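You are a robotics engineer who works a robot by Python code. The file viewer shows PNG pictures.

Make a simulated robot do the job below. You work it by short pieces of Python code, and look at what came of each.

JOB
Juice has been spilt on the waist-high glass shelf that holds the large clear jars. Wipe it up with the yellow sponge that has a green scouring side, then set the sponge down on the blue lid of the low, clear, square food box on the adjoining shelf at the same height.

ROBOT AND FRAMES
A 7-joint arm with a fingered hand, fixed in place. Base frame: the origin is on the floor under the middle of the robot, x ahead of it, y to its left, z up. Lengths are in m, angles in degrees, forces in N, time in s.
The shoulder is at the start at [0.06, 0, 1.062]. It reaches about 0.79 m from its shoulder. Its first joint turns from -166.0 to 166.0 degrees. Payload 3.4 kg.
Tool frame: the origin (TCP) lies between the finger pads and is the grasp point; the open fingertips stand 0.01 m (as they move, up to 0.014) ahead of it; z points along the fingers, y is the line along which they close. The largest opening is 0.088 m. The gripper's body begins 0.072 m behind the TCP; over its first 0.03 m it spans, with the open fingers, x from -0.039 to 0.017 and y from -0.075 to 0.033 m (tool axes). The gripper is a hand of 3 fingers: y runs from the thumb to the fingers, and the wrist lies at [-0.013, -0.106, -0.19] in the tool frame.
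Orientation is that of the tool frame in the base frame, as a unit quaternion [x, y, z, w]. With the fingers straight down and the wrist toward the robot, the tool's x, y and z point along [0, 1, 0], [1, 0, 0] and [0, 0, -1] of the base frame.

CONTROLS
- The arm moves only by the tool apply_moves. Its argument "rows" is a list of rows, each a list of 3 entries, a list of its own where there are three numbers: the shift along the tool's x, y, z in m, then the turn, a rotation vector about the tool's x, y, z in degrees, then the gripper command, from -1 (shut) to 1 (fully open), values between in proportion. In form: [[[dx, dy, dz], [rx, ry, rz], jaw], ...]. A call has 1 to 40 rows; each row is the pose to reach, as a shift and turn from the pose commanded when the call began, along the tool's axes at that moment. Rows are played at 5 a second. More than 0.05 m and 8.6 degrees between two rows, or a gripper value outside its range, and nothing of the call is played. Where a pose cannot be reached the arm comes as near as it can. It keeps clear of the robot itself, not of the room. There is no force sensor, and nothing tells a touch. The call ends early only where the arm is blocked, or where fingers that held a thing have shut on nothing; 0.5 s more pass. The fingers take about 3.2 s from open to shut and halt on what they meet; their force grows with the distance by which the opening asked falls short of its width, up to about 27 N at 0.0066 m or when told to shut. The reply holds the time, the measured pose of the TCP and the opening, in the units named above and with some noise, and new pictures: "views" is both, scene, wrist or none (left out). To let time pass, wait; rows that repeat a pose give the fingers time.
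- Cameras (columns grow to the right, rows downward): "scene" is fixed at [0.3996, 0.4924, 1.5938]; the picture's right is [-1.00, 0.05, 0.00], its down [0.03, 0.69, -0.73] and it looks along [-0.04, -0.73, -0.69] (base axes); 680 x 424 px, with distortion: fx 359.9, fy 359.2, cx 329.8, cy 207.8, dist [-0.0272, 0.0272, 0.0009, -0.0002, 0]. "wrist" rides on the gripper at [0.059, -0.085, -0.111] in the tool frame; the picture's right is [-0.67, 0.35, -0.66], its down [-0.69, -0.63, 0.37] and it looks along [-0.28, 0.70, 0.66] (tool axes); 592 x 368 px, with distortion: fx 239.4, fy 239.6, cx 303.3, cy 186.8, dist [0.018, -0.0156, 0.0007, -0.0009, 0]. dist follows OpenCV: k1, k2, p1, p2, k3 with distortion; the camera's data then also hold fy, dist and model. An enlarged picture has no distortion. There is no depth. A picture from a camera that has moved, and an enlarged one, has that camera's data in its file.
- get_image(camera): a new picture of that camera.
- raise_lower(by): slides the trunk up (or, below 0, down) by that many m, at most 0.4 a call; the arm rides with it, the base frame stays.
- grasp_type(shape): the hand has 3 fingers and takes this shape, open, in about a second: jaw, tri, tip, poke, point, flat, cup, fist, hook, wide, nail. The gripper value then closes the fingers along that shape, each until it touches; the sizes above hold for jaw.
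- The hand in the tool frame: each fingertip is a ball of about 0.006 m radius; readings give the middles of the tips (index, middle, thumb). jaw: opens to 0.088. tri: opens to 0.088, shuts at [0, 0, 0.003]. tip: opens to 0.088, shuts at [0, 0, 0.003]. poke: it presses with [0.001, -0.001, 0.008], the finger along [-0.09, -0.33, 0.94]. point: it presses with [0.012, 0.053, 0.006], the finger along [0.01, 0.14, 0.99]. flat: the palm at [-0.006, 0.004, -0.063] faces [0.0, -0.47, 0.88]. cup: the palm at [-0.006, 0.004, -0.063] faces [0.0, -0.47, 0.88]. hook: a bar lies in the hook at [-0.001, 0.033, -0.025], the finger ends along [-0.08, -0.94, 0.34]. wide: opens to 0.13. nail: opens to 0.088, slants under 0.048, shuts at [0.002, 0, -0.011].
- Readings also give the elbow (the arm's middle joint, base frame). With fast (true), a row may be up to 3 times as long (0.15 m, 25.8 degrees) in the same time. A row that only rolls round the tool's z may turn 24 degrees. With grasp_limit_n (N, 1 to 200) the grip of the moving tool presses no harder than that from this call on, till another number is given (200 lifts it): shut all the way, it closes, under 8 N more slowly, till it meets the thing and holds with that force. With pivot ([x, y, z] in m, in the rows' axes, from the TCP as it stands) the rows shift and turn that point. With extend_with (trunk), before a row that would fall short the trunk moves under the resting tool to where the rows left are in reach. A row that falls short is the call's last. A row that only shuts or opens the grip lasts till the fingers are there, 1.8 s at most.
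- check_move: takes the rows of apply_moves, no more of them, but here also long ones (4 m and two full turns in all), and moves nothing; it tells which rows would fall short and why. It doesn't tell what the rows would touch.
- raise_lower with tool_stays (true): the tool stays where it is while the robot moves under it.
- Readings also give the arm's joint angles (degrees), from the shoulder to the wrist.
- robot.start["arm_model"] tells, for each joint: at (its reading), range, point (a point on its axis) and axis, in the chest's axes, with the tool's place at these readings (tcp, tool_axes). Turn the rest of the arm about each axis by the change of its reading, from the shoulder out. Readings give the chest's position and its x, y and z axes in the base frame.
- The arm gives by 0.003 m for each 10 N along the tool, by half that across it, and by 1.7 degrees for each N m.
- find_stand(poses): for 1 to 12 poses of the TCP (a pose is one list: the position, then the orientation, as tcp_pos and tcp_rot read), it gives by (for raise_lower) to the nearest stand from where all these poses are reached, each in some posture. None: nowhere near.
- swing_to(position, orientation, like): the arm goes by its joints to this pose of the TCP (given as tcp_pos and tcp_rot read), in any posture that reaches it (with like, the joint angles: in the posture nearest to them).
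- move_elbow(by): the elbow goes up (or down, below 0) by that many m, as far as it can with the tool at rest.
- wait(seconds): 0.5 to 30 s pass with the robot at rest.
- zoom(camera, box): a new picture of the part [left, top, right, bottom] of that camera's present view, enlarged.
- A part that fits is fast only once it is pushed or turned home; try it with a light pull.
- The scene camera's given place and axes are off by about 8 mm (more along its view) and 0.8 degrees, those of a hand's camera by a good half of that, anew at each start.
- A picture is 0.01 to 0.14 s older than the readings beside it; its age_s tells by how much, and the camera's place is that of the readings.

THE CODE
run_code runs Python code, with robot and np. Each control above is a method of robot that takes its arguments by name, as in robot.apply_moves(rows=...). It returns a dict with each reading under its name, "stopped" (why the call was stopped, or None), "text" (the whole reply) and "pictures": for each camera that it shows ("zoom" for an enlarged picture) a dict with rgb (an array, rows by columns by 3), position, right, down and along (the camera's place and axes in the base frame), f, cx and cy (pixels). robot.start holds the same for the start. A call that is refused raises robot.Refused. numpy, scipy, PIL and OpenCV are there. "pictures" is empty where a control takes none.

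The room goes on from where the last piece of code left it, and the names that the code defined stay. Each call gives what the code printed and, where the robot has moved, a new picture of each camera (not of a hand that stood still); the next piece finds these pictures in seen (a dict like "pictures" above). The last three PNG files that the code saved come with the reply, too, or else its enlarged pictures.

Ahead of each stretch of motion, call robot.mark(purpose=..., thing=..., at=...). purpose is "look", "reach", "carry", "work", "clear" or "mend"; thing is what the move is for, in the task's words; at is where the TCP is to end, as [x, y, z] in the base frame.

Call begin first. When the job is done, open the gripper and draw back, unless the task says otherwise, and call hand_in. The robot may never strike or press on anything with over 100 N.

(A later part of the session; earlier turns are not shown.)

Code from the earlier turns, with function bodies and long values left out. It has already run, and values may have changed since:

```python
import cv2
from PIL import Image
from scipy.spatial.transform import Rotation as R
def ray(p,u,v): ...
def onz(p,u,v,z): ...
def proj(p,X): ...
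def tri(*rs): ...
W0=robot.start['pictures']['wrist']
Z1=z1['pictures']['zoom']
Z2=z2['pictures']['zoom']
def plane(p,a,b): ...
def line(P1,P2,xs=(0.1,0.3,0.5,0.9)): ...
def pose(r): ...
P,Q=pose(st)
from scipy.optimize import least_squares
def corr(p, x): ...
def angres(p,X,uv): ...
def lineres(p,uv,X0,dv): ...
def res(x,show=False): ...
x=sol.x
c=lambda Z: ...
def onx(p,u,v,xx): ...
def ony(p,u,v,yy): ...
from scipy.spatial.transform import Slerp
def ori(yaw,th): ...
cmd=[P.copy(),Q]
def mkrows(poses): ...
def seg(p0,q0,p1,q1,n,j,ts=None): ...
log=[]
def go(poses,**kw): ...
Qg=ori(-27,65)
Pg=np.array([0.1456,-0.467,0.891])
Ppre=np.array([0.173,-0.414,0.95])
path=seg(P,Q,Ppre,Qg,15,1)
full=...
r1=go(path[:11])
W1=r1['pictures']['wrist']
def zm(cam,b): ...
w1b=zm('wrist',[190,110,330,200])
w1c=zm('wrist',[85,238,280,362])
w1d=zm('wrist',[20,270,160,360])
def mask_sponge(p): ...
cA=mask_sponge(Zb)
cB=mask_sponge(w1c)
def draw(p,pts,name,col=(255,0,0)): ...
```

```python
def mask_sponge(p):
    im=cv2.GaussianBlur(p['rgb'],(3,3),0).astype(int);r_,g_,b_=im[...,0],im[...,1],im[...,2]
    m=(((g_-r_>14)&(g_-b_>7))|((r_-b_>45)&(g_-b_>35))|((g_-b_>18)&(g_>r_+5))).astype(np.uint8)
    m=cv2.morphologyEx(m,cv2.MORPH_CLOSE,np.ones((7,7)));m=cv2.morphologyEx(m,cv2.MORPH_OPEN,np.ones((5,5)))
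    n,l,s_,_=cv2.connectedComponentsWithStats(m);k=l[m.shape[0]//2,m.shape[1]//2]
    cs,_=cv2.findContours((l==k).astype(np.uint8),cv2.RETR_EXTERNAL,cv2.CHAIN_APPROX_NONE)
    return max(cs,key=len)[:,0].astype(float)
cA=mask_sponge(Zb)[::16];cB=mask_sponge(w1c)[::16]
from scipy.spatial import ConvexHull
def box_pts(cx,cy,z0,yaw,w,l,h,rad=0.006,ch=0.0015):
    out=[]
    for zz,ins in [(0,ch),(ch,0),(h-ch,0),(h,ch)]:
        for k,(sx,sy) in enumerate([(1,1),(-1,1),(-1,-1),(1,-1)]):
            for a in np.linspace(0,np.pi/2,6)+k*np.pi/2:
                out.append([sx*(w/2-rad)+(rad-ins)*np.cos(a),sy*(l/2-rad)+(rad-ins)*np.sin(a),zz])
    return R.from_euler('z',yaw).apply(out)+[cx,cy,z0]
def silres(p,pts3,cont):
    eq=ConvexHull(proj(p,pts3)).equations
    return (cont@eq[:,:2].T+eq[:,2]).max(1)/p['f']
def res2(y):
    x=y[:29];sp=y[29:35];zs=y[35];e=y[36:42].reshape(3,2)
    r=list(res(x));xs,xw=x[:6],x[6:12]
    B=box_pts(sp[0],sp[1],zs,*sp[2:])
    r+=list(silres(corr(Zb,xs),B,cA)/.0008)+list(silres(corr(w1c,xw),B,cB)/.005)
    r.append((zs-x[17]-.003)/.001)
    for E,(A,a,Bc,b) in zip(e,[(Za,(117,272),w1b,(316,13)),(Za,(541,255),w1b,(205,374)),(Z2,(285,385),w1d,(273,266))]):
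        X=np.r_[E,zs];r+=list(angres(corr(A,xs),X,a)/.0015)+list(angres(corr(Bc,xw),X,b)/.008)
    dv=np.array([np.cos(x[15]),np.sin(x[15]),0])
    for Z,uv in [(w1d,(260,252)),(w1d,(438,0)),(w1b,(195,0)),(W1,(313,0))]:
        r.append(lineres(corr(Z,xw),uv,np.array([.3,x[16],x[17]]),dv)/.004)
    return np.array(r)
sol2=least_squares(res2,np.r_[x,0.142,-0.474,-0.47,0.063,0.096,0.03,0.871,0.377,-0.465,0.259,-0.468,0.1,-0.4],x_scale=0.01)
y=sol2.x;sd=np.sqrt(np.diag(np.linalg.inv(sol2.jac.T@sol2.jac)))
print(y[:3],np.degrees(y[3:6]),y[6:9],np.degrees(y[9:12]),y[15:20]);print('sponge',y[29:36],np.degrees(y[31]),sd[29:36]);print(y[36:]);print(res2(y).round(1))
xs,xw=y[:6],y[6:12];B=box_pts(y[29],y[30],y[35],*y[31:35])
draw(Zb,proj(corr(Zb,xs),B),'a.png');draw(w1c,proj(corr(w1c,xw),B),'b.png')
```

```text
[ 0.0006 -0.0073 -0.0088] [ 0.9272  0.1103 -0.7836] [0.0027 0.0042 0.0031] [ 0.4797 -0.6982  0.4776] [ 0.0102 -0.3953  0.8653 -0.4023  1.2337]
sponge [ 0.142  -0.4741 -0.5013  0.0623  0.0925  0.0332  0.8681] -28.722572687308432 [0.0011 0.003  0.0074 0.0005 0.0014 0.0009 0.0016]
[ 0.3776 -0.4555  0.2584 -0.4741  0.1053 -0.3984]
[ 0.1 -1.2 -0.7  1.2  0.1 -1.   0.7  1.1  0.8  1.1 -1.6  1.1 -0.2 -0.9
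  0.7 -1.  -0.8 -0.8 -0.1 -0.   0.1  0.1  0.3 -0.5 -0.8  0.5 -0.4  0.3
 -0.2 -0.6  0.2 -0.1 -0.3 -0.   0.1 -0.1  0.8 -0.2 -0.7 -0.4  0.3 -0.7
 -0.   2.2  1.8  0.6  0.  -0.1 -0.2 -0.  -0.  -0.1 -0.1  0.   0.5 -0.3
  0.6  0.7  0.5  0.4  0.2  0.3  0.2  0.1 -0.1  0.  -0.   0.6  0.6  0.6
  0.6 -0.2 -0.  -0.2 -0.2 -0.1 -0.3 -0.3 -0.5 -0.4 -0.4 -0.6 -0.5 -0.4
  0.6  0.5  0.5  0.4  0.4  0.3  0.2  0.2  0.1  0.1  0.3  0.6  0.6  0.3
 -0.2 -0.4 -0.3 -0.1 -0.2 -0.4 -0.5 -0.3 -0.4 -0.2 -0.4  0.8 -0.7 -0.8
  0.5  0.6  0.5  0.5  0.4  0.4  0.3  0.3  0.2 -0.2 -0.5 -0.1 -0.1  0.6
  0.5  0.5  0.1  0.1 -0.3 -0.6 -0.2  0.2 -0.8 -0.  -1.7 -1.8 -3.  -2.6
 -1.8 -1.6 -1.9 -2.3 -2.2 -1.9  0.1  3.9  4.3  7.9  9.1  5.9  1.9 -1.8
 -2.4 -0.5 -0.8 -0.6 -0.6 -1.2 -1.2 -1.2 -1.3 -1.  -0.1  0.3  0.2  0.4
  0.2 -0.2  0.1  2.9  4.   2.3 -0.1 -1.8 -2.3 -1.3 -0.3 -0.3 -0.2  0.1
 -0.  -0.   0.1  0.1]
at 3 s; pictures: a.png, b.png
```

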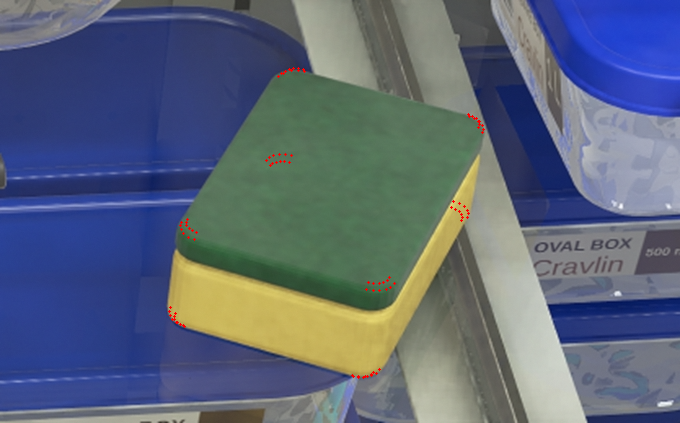

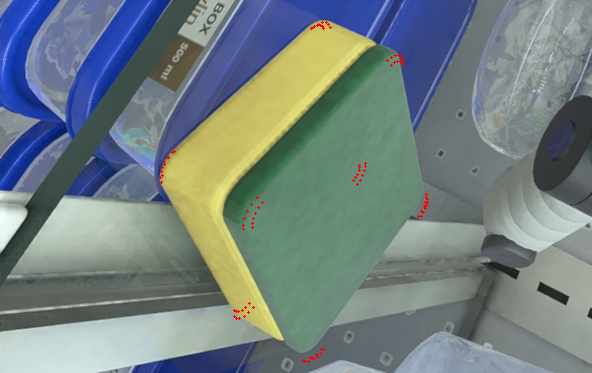

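```python
sol2=least_squares(res2,y,x_scale=0.01,loss='cauchy',f_scale=1.5)
y=sol2.x
keep=np.abs(silres(corr(w1c,y[6:12]),box_pts(y[29],y[30],y[35],*y[31:35]),cB))<0.006
cB=cB[keep]
sol2=least_squares(res2,y,x_scale=0.01);y=sol2.x;sd=np.sqrt(np.diag(np.linalg.inv(sol2.jac.T@sol2.jac)))
print(y[:3],np.degrees(y[3:6]),y[6:9],np.degrees(y[9:12]),y[15:20]);print('sponge',y[29:36],np.degrees(y[31]),sd[29:36]);print(y[36:]);print(res2(y).round(1))
xs,xw=y[:6],y[6:12];B=box_pts(y[29],y[30],y[35],*y[31:35])
draw(w1c,proj(corr(w1c,xw),B),'b.png')
Qg=ori(np.degrees(y[31]),65)
Ppre=np.array([0.168,-0.427,0.935])
path2=seg(cmd[0],cmd[1],Ppre,Qg,5,1)
print(robot.check_move(rows=mkrows(path2+seg(Ppre,Qg,Pg,Qg,3,1)))['text'])
```

```text
[ 0.0018 -0.0077 -0.0084] [ 0.9986 -0.0092 -0.5688] [-0.0002  0.0026  0.0038] [-0.1555  0.1453  0.2987] [ 0.0028 -0.4005  0.8634 -0.4006  1.2363]
sponge [ 0.1418 -0.4792 -0.4947  0.0635  0.0933  0.0321  0.8664] -28.346991652763045 [0.0011 0.003  0.0074 0.0005 0.0014 0.0009 0.0016]
[ 0.3787 -0.4614  0.2588 -0.4797  0.105  -0.4017]
[ 0.3 -1.3 -0.7  1.2 -0.  -0.7 -0.   0.7  0.9 -0.3  0.3  0.7 -0.1 -0.3
  0.7 -0.4 -0.7 -0.4  0.2  0.   0.   0.   0.1 -0.2 -0.7  0.4 -0.4  0.1
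  0.5 -0.2  0.1 -0.  -0.6 -0.2  0.4  0.   0.8 -0.4 -0.5 -0.2  0.2 -0.4
  0.1  2.   1.7  0.4  0.  -0.2 -0.3 -0.  -0.  -0.2 -0.5  0.   0.4 -0.3
  0.   0.2  0.1  0.  -0.1  0.1  0.  -0.  -0.1 -0.2 -0.4  0.2  0.3  0.3
  0.3 -0.2  0.2 -0.   0.1  0.2  0.   0.1 -0.1  0.   0.1 -0.   0.1 -0.2
 -0.   0.   0.   0.   0.   0.   0.   0.   0.1  0.1  0.   0.3  0.4  0.1
 -0.4 -0.5 -0.1  0.1  0.  -0.1 -0.2  0.1 -0.   0.2  0.1  1.3 -0.2 -0.4
 -0.1  0.1 -0.   0.1  0.   0.2  0.1  0.2  0.2 -0.1 -0.6 -0.4 -0.4  0.4
  0.4  0.4  0.1  0.1 -0.2 -0.5  0.   0.9  0.   0.8 -0.8 -0.8 -0.9 -0.6
  0.3  0.4  0.2 -0.1 -0.   0.3  0.4 -0.4  0.5  0.2  0.4  0.4 -0.2 -0.2
 -0.2 -0.2 -0.2 -0.5 -0.1 -0.1  0.1 -0.4 -0.  -0.1  2.8  3.4  2.4 -0.2
 -2.1 -2.8 -1.4 -0.  -0.2 -0.1 -0.1 -0.2 -0.2  0.1  0.2]
every row is in reach
fingertips at the last pose, as now bent (base frame): [[0.19, -0.491, 0.886], [0.187, -0.497, 0.898], [0.102, -0.445, 0.891]]
at 3 s; pictures: scene, wrist, b.png
```

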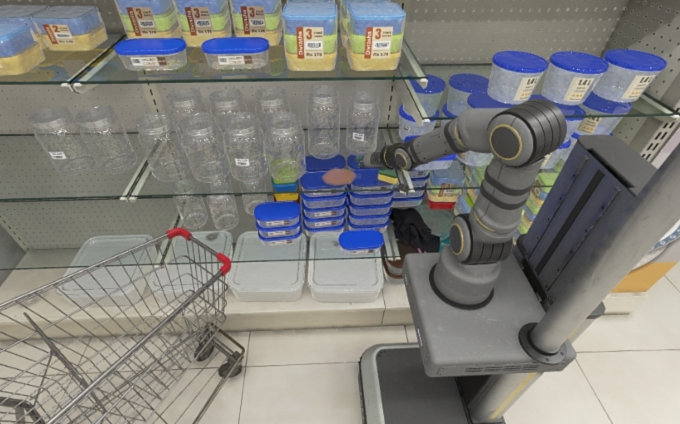

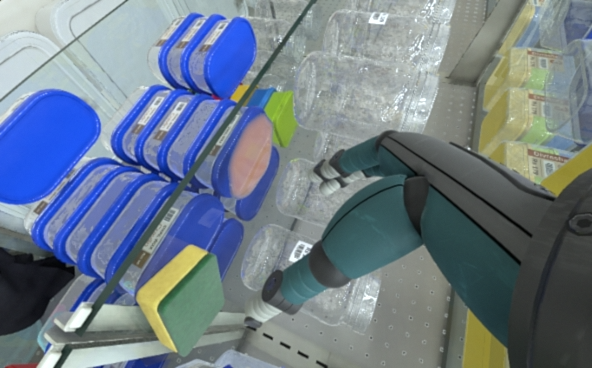

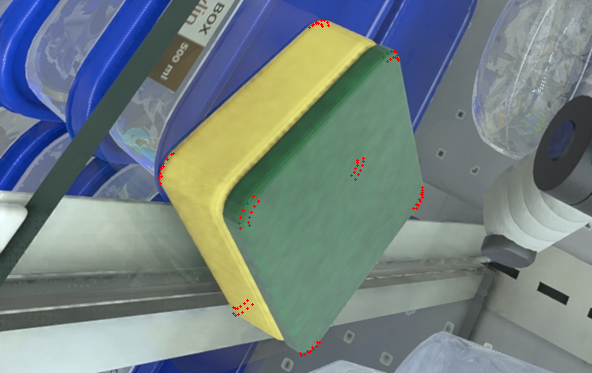

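```python
c=lambda Z:corr(Z,xs)
def intool(p,uv,tx):
    o,d=ray(p,*uv);o=Q.inv().apply(o-P);d=Q.inv().apply(d);return o+d*(tx-o[0])/d[0]
for nm,L in dict(index=[((149,126),.011),((128,173),.011),((117,198),.007),((112,208),.005)],middle=[((140,110),-.012),((105,153),-.012),((102,186),-.01),((106,197),-.0095)],thumb=[((222,108),0),((238,153),0),((248,186),0),((253,200),0)]).items():
    print(nm,[intool(c(Z1),uv,tx) for uv,tx in L])
Image.fromarray(Z1['rgb'][0:240,70:400]).resize((1320,960),Image.LANCZOS).save('a.png')
wh=zm('wrist',[230,110,560,340]);Image.fromarray(wh['rgb']).resize((1184,746),Image.LANCZOS).save('b.png')
```

```text
index [array([ 0.011 ,  0.0241, -0.0677]), array([ 0.011 ,  0.0378, -0.0311]), array([ 0.007 ,  0.0452, -0.0079]), array([0.005 , 0.0487, 0.0019])]
middle [array([-0.012 ,  0.0291, -0.0656]), array([-0.012 ,  0.0528, -0.032 ]), array([-0.01  ,  0.0552, -0.0061]), array([-0.0095,  0.0526,  0.0029])]
thumb [array([ 0.    , -0.0242, -0.0736]), array([ 0.    , -0.0368, -0.0383]), array([ 0.    , -0.0453, -0.0111]), array([-0.    , -0.0496,  0.0008])]
at 3 s; pictures: a.png, b.png
```

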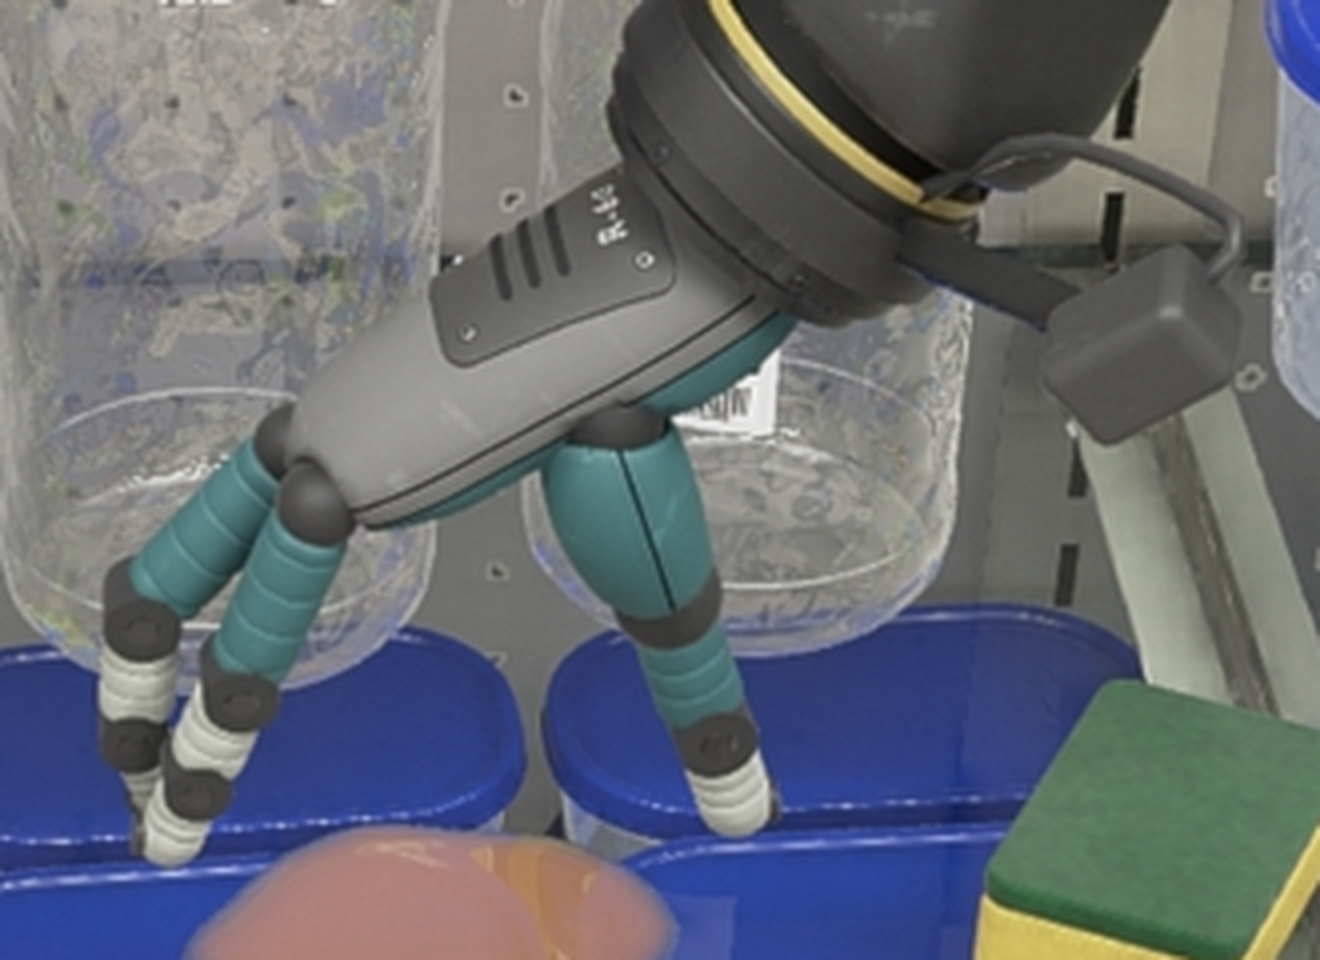

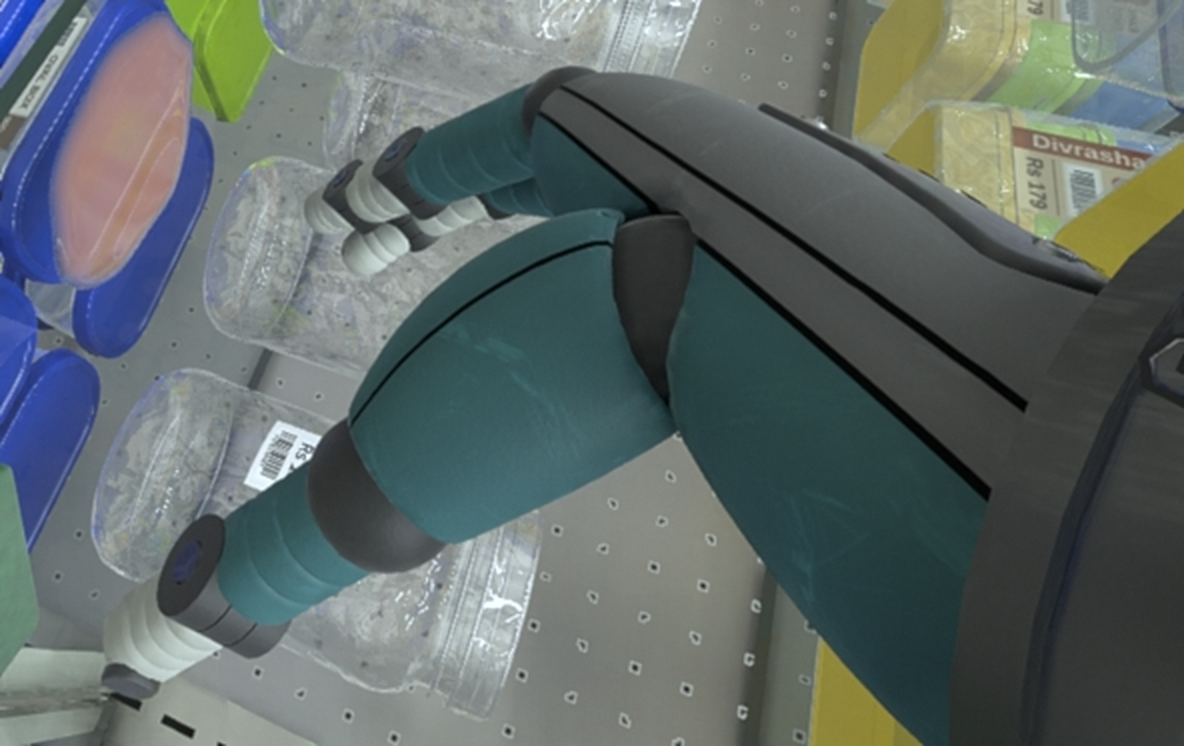

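```python
yawS=-28.3;TH=63
Qg=ori(yawS,TH);bS=np.array([-np.sin(np.radians(yawS)),np.cos(np.radians(yawS)),0])
Pg=np.array([0.1418,-0.479,0.8664+0.019])+0.014*bS
Ppre=Pg+0.035*bS+[0,0,0.028]
robot.mark(purpose='reach',thing='yellow sponge with a green scouring side',at=Pg.tolist())
r2=go(seg(cmd[0],cmd[1],Ppre,Qg,6,0.84))
W2=r2['pictures']['wrist'];S2=r2['pictures']['scene']
w2a=zm('wrist',[140,160,380,335]);s2a=zm('scene',[350,135,450,200])
```

```text
time: 5.0
tcp_pos: [0.1663, -0.4366, 0.9136]
tcp_rot: [0.731, 0.44, -0.447, 0.27]
width: 0.0794
shape: jaw
fingertips: [[0.0046, 0.0459, 0.0038], [-0.0091, 0.0458, 0.0029], [0.0005, -0.0466, 0.0026]]
joint angles: [99.9, 23.9, 30.1, 140.0, 12.1, -51.6, -89.5]
elbow: [0.0547, -0.1341, 1.2886]
joints allow a turn about the tool's z of: [320.0, -40.0]
trunk travel left (down, up): [-0.535, 0.055]
chest position: [-0.0011, 0.0014, 1.0619]
chest axes: [[1.0, 0.0, 0.0008], [0.0, 1.0, 0.0], [-0.0008, 0.0, 1.0]]
cmd [ 0.165  -0.4359  0.9134] err [ 0.0013 -0.0007  0.0002] [ 0.0171 -0.0987  0.4372]
at 5 s; pictures: scene, wrist, 033_zoom.png, 034_zoom.png
```

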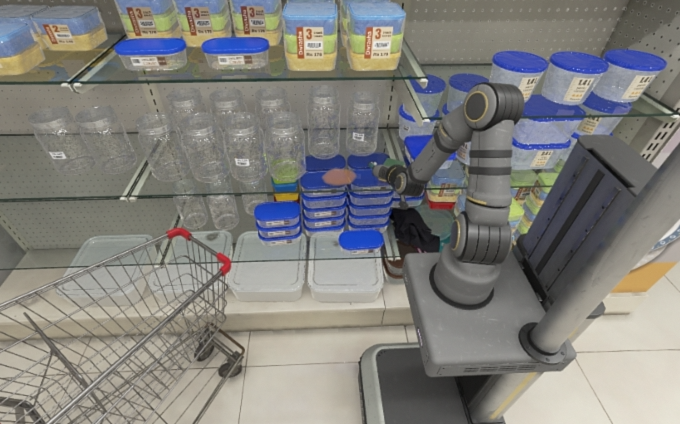

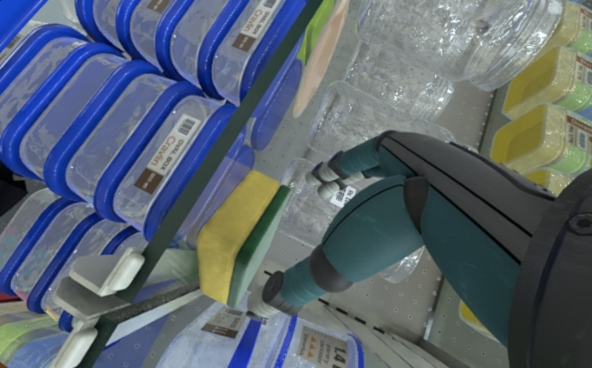

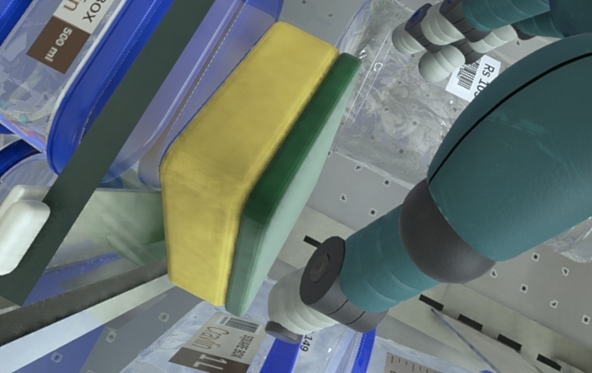

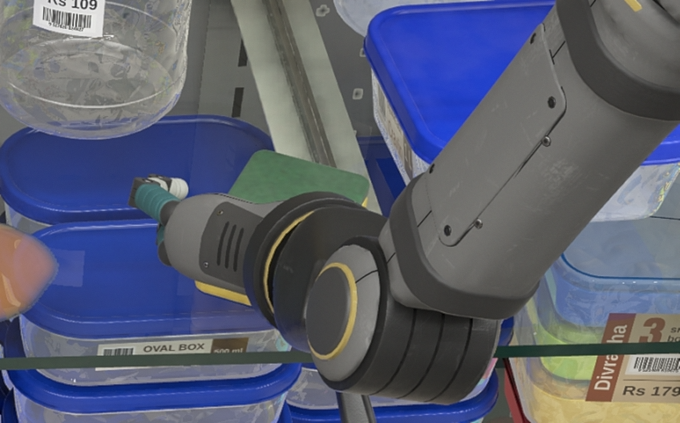

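```python
cC=np.array([(278,21),(250,50),(205,104),(165,154),(161,175),(165,230),(168,276),(200,296),(236,315),(262,283),(305,201),(335,132),(360,66),(345,52),(310,35)],float)
def res3(y):
    r=list(res2(y));xw=y[6:12];B=box_pts(y[29],y[30],y[35],*y[31:35])
    r+=list(silres(corr(w2a,xw),B,cC)/.004)
    r+=list(angres(corr(w2a,xw),np.r_[y[40:42],y[35]],(22,305))/.006)
    dv=np.array([np.cos(y[15]),np.sin(y[15]),0])
    for Z,uv in [(w2a,(70,190)),(w2a,(196,0)),(W2,(314,0))]:
        r.append(lineres(corr(Z,xw),uv,np.array([.3,y[16],y[17]]),dv)/.005)
    return np.array(r)
sol3=least_squares(res3,y,x_scale=0.01,loss='cauchy',f_scale=2);y=sol3.x
print(y[:3],np.degrees(y[3:6]),y[6:9],np.degrees(y[9:12]),y[15:20]);print('sponge',y[29:36],np.degrees(y[31]));print(y[36:]);print(res3(y)[-22:].round(1))
xs,xw=y[:6],y[6:12];B=box_pts(y[29],y[30],y[35],*y[31:35])
draw(w2a,proj(corr(w2a,xw),B),'a.png')
w2b=zm('wrist',[150,280,300,368]);Image.fromarray(w2b['rgb']).save('b.png')
s2b=zm('scene',[385,60,500,135]);Image.fromarray(s2b['rgb']).save('c.png')
```

```text
[ 0.0055 -0.0081 -0.0009] [ 1.0754 -0.1739 -0.5234] [-0.001   0.0032  0.0056] [-0.1015  0.4073  0.2228] [ 0.0026 -0.4     0.8654 -0.3991  1.2361]
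sponge [ 0.1433 -0.4777 -0.489   0.0629  0.0932  0.0311  0.8691] -28.01642394892768
[ 0.3782 -0.4552  0.2586 -0.479   0.1068 -0.4008]
[ 0.2  0.1  0.3  0.2 -0.  -0.4 -0.8 -0.6 -0.3 -1.  -0.8  0.4 -0.3  0.1
 -0.3  0.1  0.  -0.  -0.2 -0.5  0.3 -1.3]
at 5 s; pictures: a.png, b.png, c.png
```

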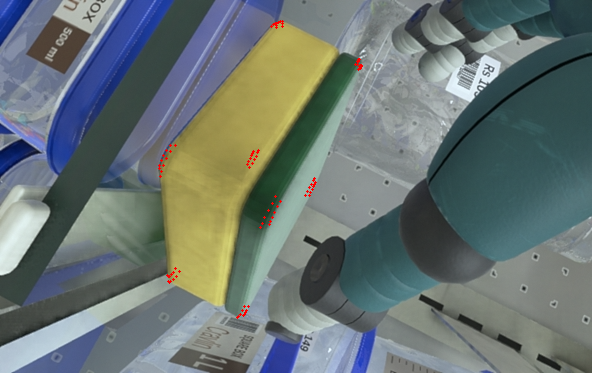

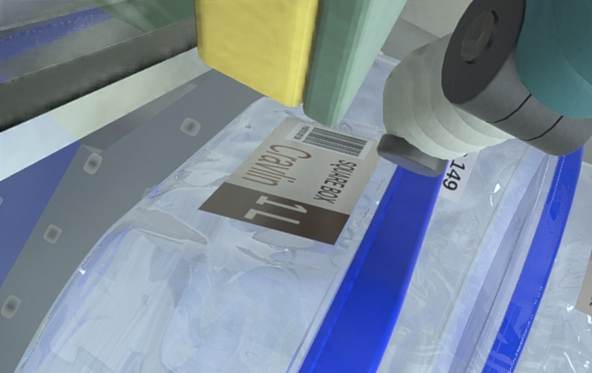

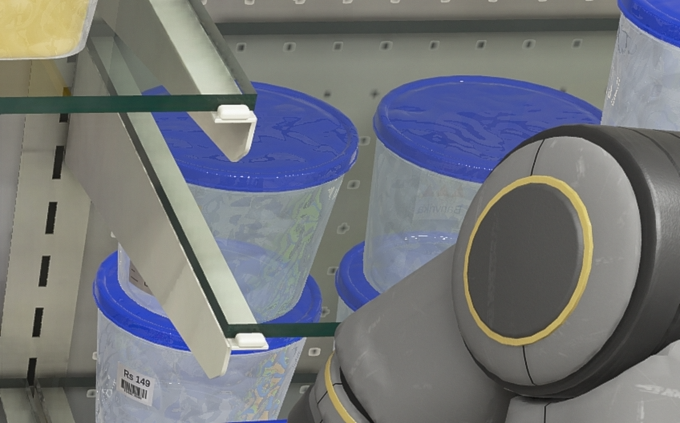

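```python
print('lid top',[onx(corr(w2b,xw),*p,0.076) for p in [(445,160),(392,365)]],'lid rim bottom',[onx(corr(w2b,xw),*p,0.079) for p in [(395,175),(300,370)]])
print('adj upper edge',ony(c(s2b),228,323,-0.40),ony(c(s2b),228,338,-0.40),ony(c(s2b),215,377,-0.40),'main upper',ony(c(s2b),256,94,-0.40))
cmd[0]=cmd[0]+[0.0013,-0.0008,0]   # steady offset of my bookkeeping from the readings
cmd[1]=R.from_rotvec(np.radians([0.1,-0.1,0.3]))*cmd[1]
Qg=ori(-28.1,TH)
Pg=np.array([0.1428,-0.478,0.8865])+0.014*bS
robot.mark(purpose='reach',thing='yellow sponge with a green scouring side',at=Pg.tolist())
r3=go(seg(cmd[0],cmd[1],Pg,Qg,0,0.84,ts=[0.3,0.6,0.85,1])+[(Pg,Qg,-1)],grasp_limit_n=18)
w3a=zm('wrist',[180,130,420,335]);s3a=zm('scene',[350,135,450,200])
```

```text
lid top [array([ 0.076 , -0.6058,  0.9272]), array([ 0.076 , -0.4751,  0.928 ])] lid rim bottom [array([ 0.079 , -0.558 ,  0.9155]), array([ 0.079 , -0.4531,  0.9147])]
adj upper edge [ 0.0981 -0.4     1.123 ] [ 0.0967 -0.4     1.1148] [ 0.0994 -0.4     1.0931] main upper [ 0.106  -0.4     1.2376]
time: 10.6
tcp_pos: [0.1501, -0.4655, 0.8881]
tcp_rot: [0.732, 0.436, -0.449, 0.268]
width: 0.0105
shape: jaw
fingertips: [[0.0095, 0.0036, 0.0023], [-0.0113, 0.0022, 0.0027], [-0.0022, -0.0242, 0.002]]
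joint angles: [102.0, 32.9, 27.4, 133.5, 6.1, -52.9, -90.3]
elbow: [0.0423, -0.1669, 1.2658]
joints allow a turn about the tool's z of: [310.0, -50.0]
trunk travel left (down, up): [-0.535, 0.055]
chest position: [-0.001, 0.0014, 1.0618]
chest axes: [[1.0, 0.0001, 0.0007], [-0.0001, 1.0, 0.0], [-0.0007, 0.0, 1.0]]
cmd [ 0.1494 -0.4657  0.8865] err [0.0007 0.0002 0.0016] [-0.0902 -0.0051 -0.3126]
at 11 s; pictures: scene, wrist, 039_zoom.png, 040_zoom.png
```

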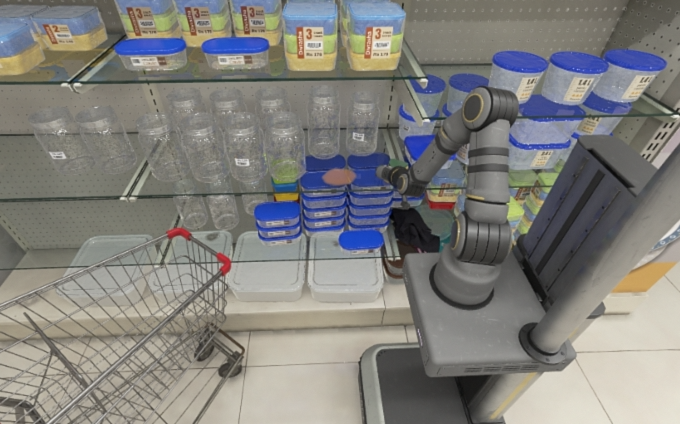

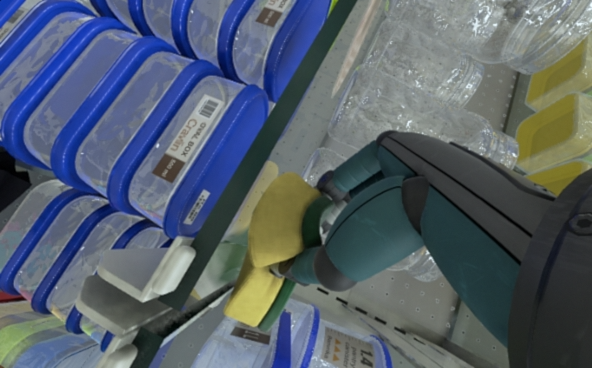

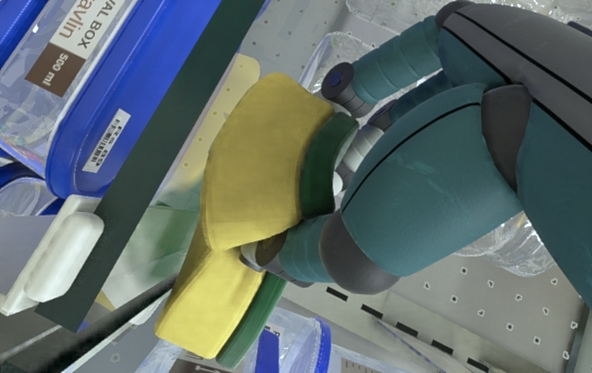

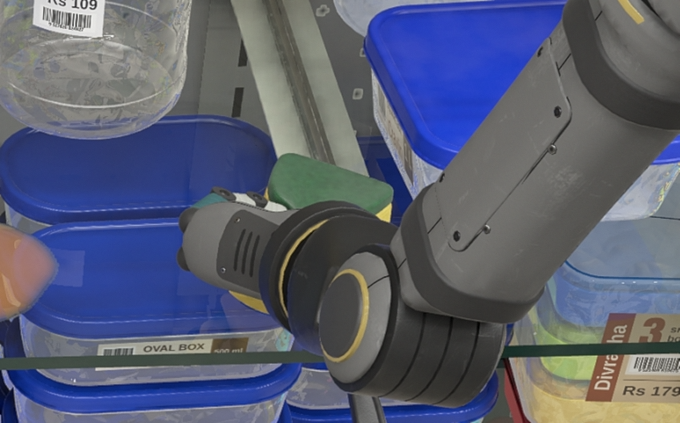

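```python
robot.mark(purpose='mend',thing='yellow sponge with a green scouring side',at=Pg.tolist())
JH=0.09
r4=go([(Pg,Qg,JH)])
w4a=zm('wrist',[180,130,420,335]);s4a=zm('scene',[350,135,450,200])
```

```text
time: 12.5
tcp_pos: [0.1493, -0.4653, 0.8868]
tcp_rot: [0.732, 0.437, -0.449, 0.268]
width: 0.0415
shape: jaw
fingertips: [[0.0043, 0.0273, 0.0026], [-0.0085, 0.0295, 0.0017], [0.0, -0.0216, 0.0025]]
joint angles: [102.1, 33.0, 27.3, 133.6, 5.9, -53.0, -90.2]
elbow: [0.0395, -0.1674, 1.2626]
joints allow a turn about the tool's z of: [310.0, -50.0]
trunk travel left (down, up): [-0.535, 0.055]
chest position: [-0.0012, 0.0013, 1.0618]
chest axes: [[1.0, 0.0, 0.0009], [0.0, 1.0, 0.0001], [-0.0009, -0.0001, 1.0]]
cmd [ 0.1494 -0.4657  0.8865] err [-0.0001  0.0004  0.0003] [-0.0389  0.0257 -0.2287]
at 13 s; pictures: scene, wrist, 043_zoom.png, 044_zoom.png
```

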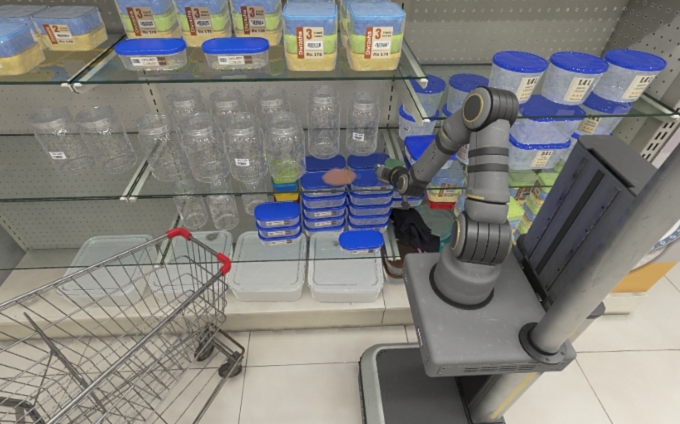

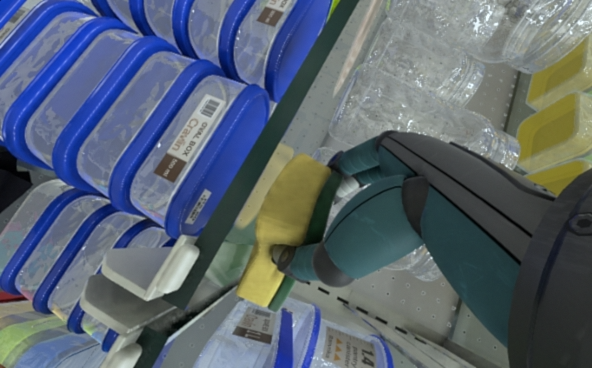

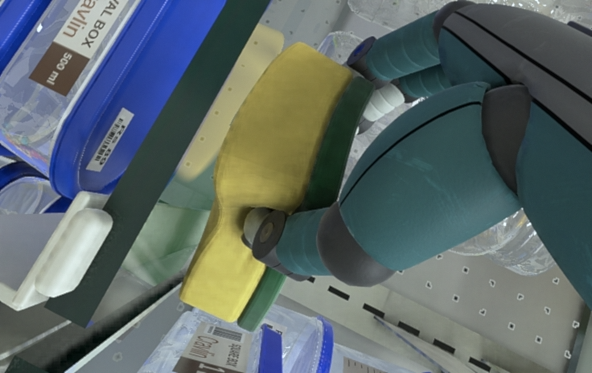

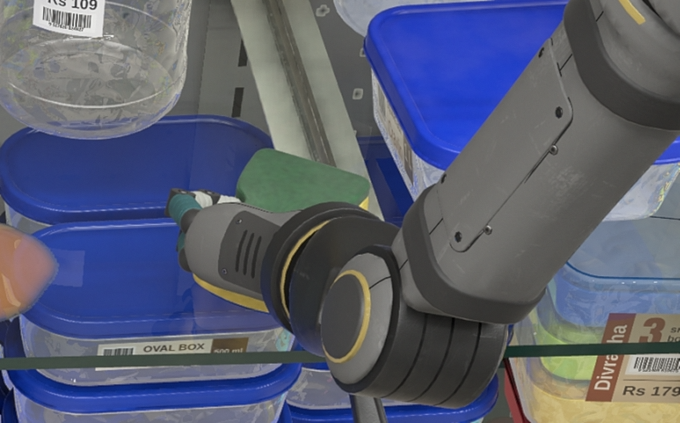

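```python
ZS=0.8685
out=[(117,272),(160,215),(230,170),(300,160),(440,170),(510,205),(541,255),(490,330),(400,360),(300,368),(200,352),(150,325)]
spill=np.array([onz(c(Za),*p,ZS) for p in out]);print(spill[:,:2])
print('front jar edge',[ony(c(Zh),*p,-0.50) for p in [(250,215),(254,330)]],'back jars',[onz(c(Zh),*p,ZS+.005) for p in [(320,293),(450,287)]])
print('knuckle',Qg.inv().apply(onz(c(s4a),168,195,0.91)-Pg))
Qw=ori(-4,TH);zw=0.883
A0=np.array([0.212,-0.443,zw]);A1=np.array([0.362,-0.443,zw]);A2=np.array([0.362,-0.472,zw]);A3=np.array([0.212,-0.472,zw])
lead=seg(cmd[0],cmd[1],A0,Qw,5,JH)
lead=[(p+[0,0,dz],q,j) for (p,q,j),dz in zip(lead,[0.005,0.008,0.008,0.005,0])]
s1=seg(A0,Qw,A1,Qw,12,JH)
turn=[(np.array([0.367,-0.452,zw]),Qw,JH),(np.array([0.367,-0.463,zw]),Qw,JH),(A2,Qw,JH)]
s2=seg(A2,Qw,A3,Qw,12,JH)
print(robot.check_move(rows=mkrows(lead+s1+turn+s2))['text'])
```

```text
[[ 0.3779 -0.4691]
 [ 0.3651 -0.495 ]
 [ 0.3445 -0.5157]
 [ 0.3242 -0.5198]
 [ 0.2846 -0.5135]
 [ 0.2661 -0.4962]
 [ 0.2596 -0.4726]
 [ 0.2768 -0.4395]
 [ 0.3023 -0.4273]
 [ 0.3296 -0.4248]
 [ 0.3563 -0.4327]
 [ 0.3695 -0.445 ]]
front jar edge [array([ 0.4292, -0.5   ,  1.0108]), array([ 0.4308, -0.5   ,  0.8846])] back jars [array([ 0.365 , -0.5765,  0.8735]), array([ 0.232 , -0.5825,  0.8735])]
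knuckle [-0.0137  0.055  -0.0249]
every row is in reach
fingertips at the last pose, as now bent (base frame): [[0.236, -0.475, 0.878], [0.237, -0.48, 0.89], [0.191, -0.472, 0.883]]
at 13 s; pictures: scene, wrist
```

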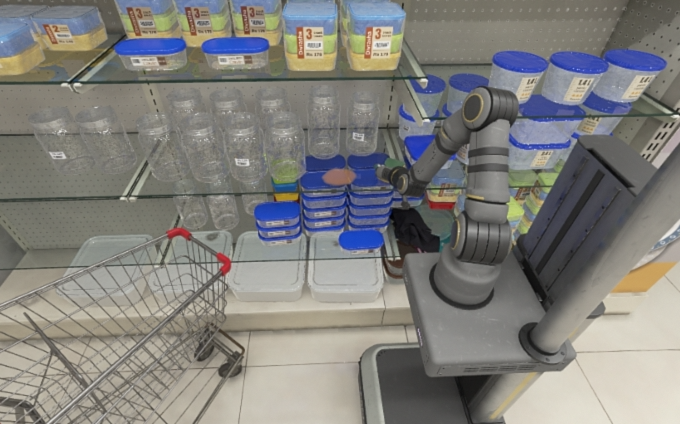

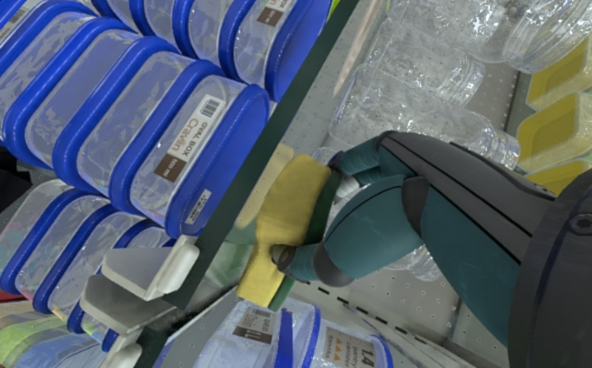

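```python
robot.mark(purpose='work',thing='spilt juice on the glass shelf',at=A1.tolist())
r5=go(lead+s1)
w5a=zm('wrist',[180,130,420,335]);s5a=zm('scene',[285,135,395,205])
```

```text
time: 16.6
tcp_pos: [0.3609, -0.4444, 0.8834]
tcp_rot: [0.625, 0.58, -0.384, 0.354]
width: 0.0455
shape: jaw
fingertips: [[0.0045, 0.0265, 0.004], [-0.0084, 0.0271, 0.0038], [-0.0016, -0.0301, 0.0026]]
joint angles: [83.3, 43.0, 32.9, 118.6, 6.5, -45.6, -99.4]
elbow: [0.1029, -0.1933, 1.2297]
joints allow a turn about the tool's z of: [100.0, -210.0]
trunk travel left (down, up): [-0.535, 0.055]
chest position: [-0.0012, 0.0014, 1.0622]
chest axes: [[1.0, 0.0, 0.0008], [0.0, 1.0, 0.0], [-0.0008, 0.0, 1.0]]
cmd [ 0.362 -0.443  0.883] err [-0.0011 -0.0014  0.0004] [ 0.0352  0.1664 -0.3806]
at 17 s; pictures: scene, wrist, 049_zoom.png, 050_zoom.png
```

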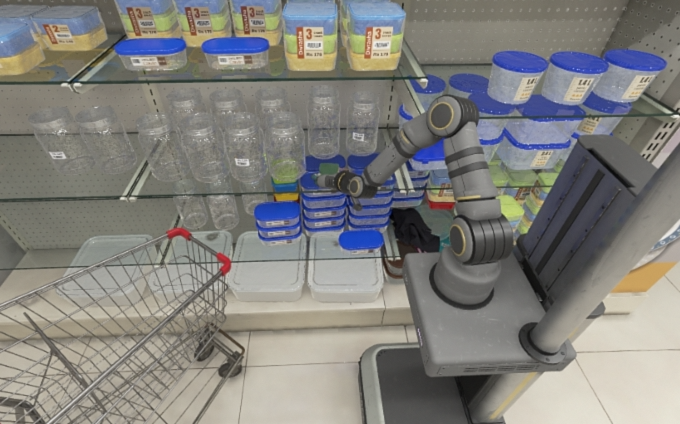

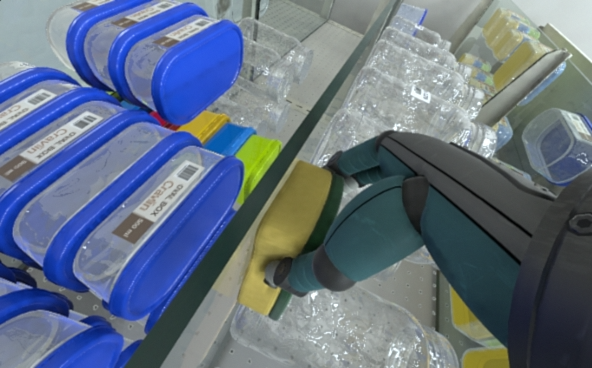

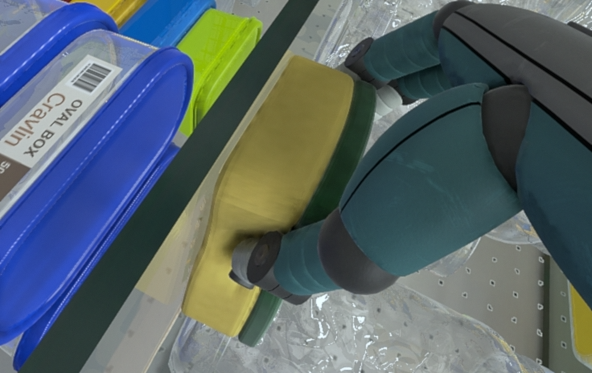

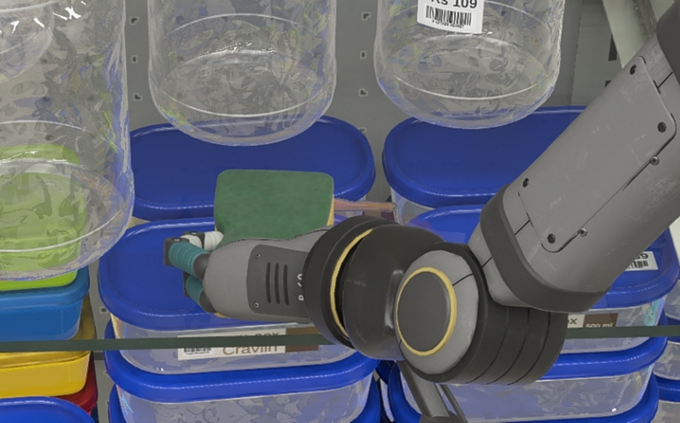

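```python
robot.mark(purpose='work',thing='spilt juice on the glass shelf',at=A3.tolist())
r6=go(turn+s2)
w6a=zm('wrist',[180,100,420,335]);s6a=zm('scene',[285,135,395,205]);s6b=zm('scene',[315,155,365,190])
```

```text
time: 20.2
tcp_pos: [0.2126, -0.471, 0.8839]
tcp_rot: [0.624, 0.58, -0.384, 0.355]
width: 0.0448
shape: jaw
fingertips: [[0.0045, 0.0265, 0.004], [-0.0084, 0.0271, 0.0038], [-0.0011, -0.0301, 0.0043]]
joint angles: [109.8, 38.2, 31.6, 127.5, -28.1, -43.4, -81.9]
elbow: [0.0131, -0.179, 1.2464]
joints allow a turn about the tool's z of: [130.0, -330.0]
trunk travel left (down, up): [-0.535, 0.055]
chest position: [-0.0011, 0.0014, 1.0621]
chest axes: [[1.0, 0.0, 0.0008], [0.0, 1.0, 0.0], [-0.0008, 0.0, 1.0]]
cmd [ 0.212 -0.472  0.883] err [0.0006 0.001  0.0009] [-0.0771  0.1435 -0.2702]
at 20 s; pictures: scene, wrist, 053_zoom.png, 054_zoom.png, 055_zoom.png
```

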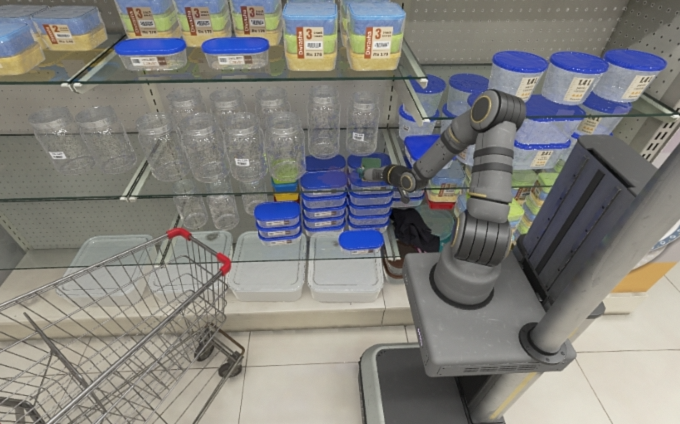

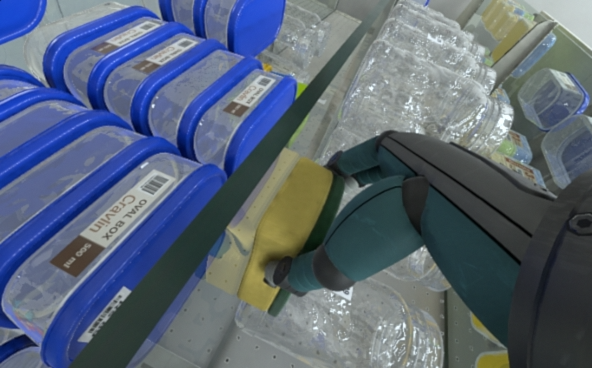

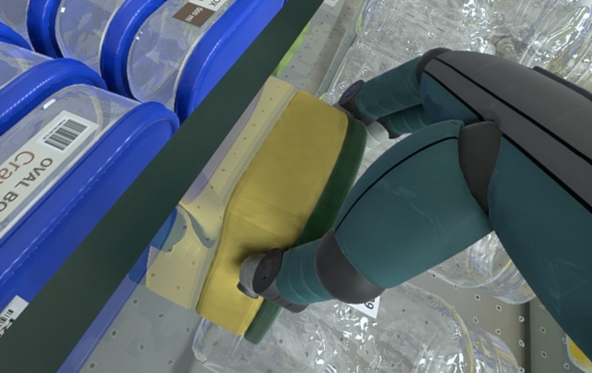

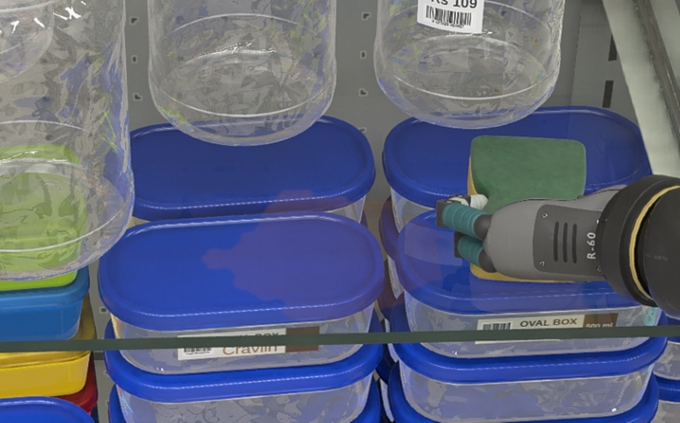

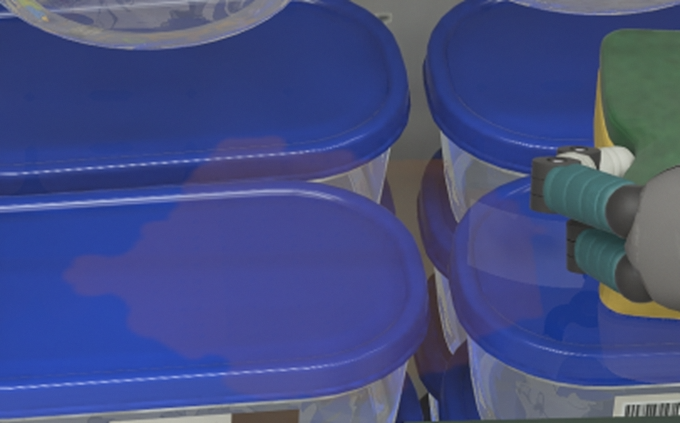

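```python
def topview(name,n=4,box=[295,145,385,200]):
    ps=[zm('scene',box) for _ in range(n)];im=np.mean([p['rgb'].astype(np.float32) for p in ps],0)
    xsg=np.arange(0.44,0.18,-0.0003);ysg=np.arange(-0.57,-0.39,0.0003);X,Y=np.meshgrid(xsg,ysg)
    uv=proj(c(ps[0]),np.stack([X.ravel(),Y.ravel(),np.full(X.size,ZS)],1)).reshape(*X.shape,2).astype(np.float32)
    t=cv2.remap(im,uv[...,0],uv[...,1],cv2.INTER_LINEAR)
    e=np.clip((t[...,0]-t[...,1]+25)*6,0,255).astype(np.uint8);e=np.stack([e]*3,-1)
    for xx in np.arange(0.20,0.44,0.04): u=int((0.44-xx)/.0003);cv2.line(e,(u,0),(u,12),(255,0,0));cv2.putText(e,'%.2f'%xx,(u-18,26),0,0.5,(255,0,0))
    for yy in np.arange(-0.54,-0.39,0.02): v=int((yy+0.57)/.0003);cv2.line(e,(0,v),(12,v),(255,0,0));cv2.putText(e,'%.2f'%yy,(14,v+5),0,0.5,(255,0,0))
    Image.fromarray(e).save(name);return t
T1=topview('a.png')
print(T1[333,400],T1[333,80])
```

```text
[ 69.0859  72.127  141.7148] [ 45.2773  67.25   153.9297]
at 20 s; pictures: a.png
```

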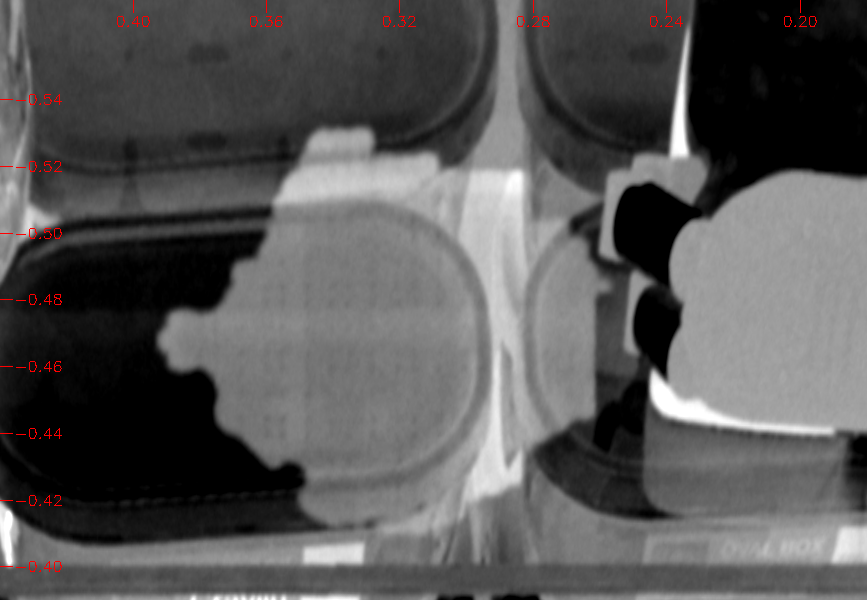

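```python
from scipy.interpolate import CubicSpline
def poly(pts,step,q,j):
    pts=np.array(pts,float);d=np.r_[0,np.cumsum(np.linalg.norm(np.diff(pts,axis=0),axis=1))]
    n=int(np.ceil(d[-1]/step));s=np.linspace(0,d[-1],n+1)[1:]
    return [(np.array([np.interp(t,d,pts[:,k]) for k in range(3)]),q,j) for t in s]
zw=0.8818
loop=poly([cmd[0],(0.232,-0.481,zw),(0.352,-0.481,zw),(0.372,-0.472,zw),(0.380,-0.457,zw),(0.376,-0.443,zw),(0.36,-0.436,zw),(0.212,-0.436,zw)],0.0105,Qw,JH)
print(len(loop))
robot.mark(purpose='work',thing='spilt juice on the glass shelf',at=loop[-1][0].tolist())
r7=go(loop)
w7a=zm('wrist',[180,100,420,335]);Image.fromarray(w7a['rgb']).save('b.png');s7a=zm('scene',[285,135,395,205]);Image.fromarray(s7a['rgb']).save('c.png')
T2=topview('a.png');print(T2[333,400],T2[333,80])
```

```text
35
time: 27.6
tcp_pos: [0.2123, -0.4354, 0.8837]
tcp_rot: [0.624, 0.58, -0.384, 0.355]
width: 0.0449
shape: jaw
fingertips: [[0.0041, 0.0279, 0.0036], [-0.0092, 0.0276, 0.0034], [-0.0019, -0.0307, 0.0033]]
joint angles: [106.7, 33.9, 28.8, 135.3, -25.6, -49.2, -81.8]
elbow: [0.0271, -0.1674, 1.263]
joints allow a turn about the tool's z of: [120.0, -330.0]
trunk travel left (down, up): [-0.535, 0.055]
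chest position: [-0.0011, 0.0002, 1.0625]
chest axes: [[1.0, 0.0, 0.0009], [0.0, 1.0, -0.0001], [-0.0009, 0.0001, 1.0]]
cmd [ 0.212  -0.436   0.8818] err [0.0003 0.0006 0.0019] [-0.0771  0.1435 -0.2702]
[ 56.6133  70.8887 153.541 ] [ 45.1953  67.2227 154.125 ]
at 28 s; pictures: scene, wrist, b.png, c.png, a.png
```

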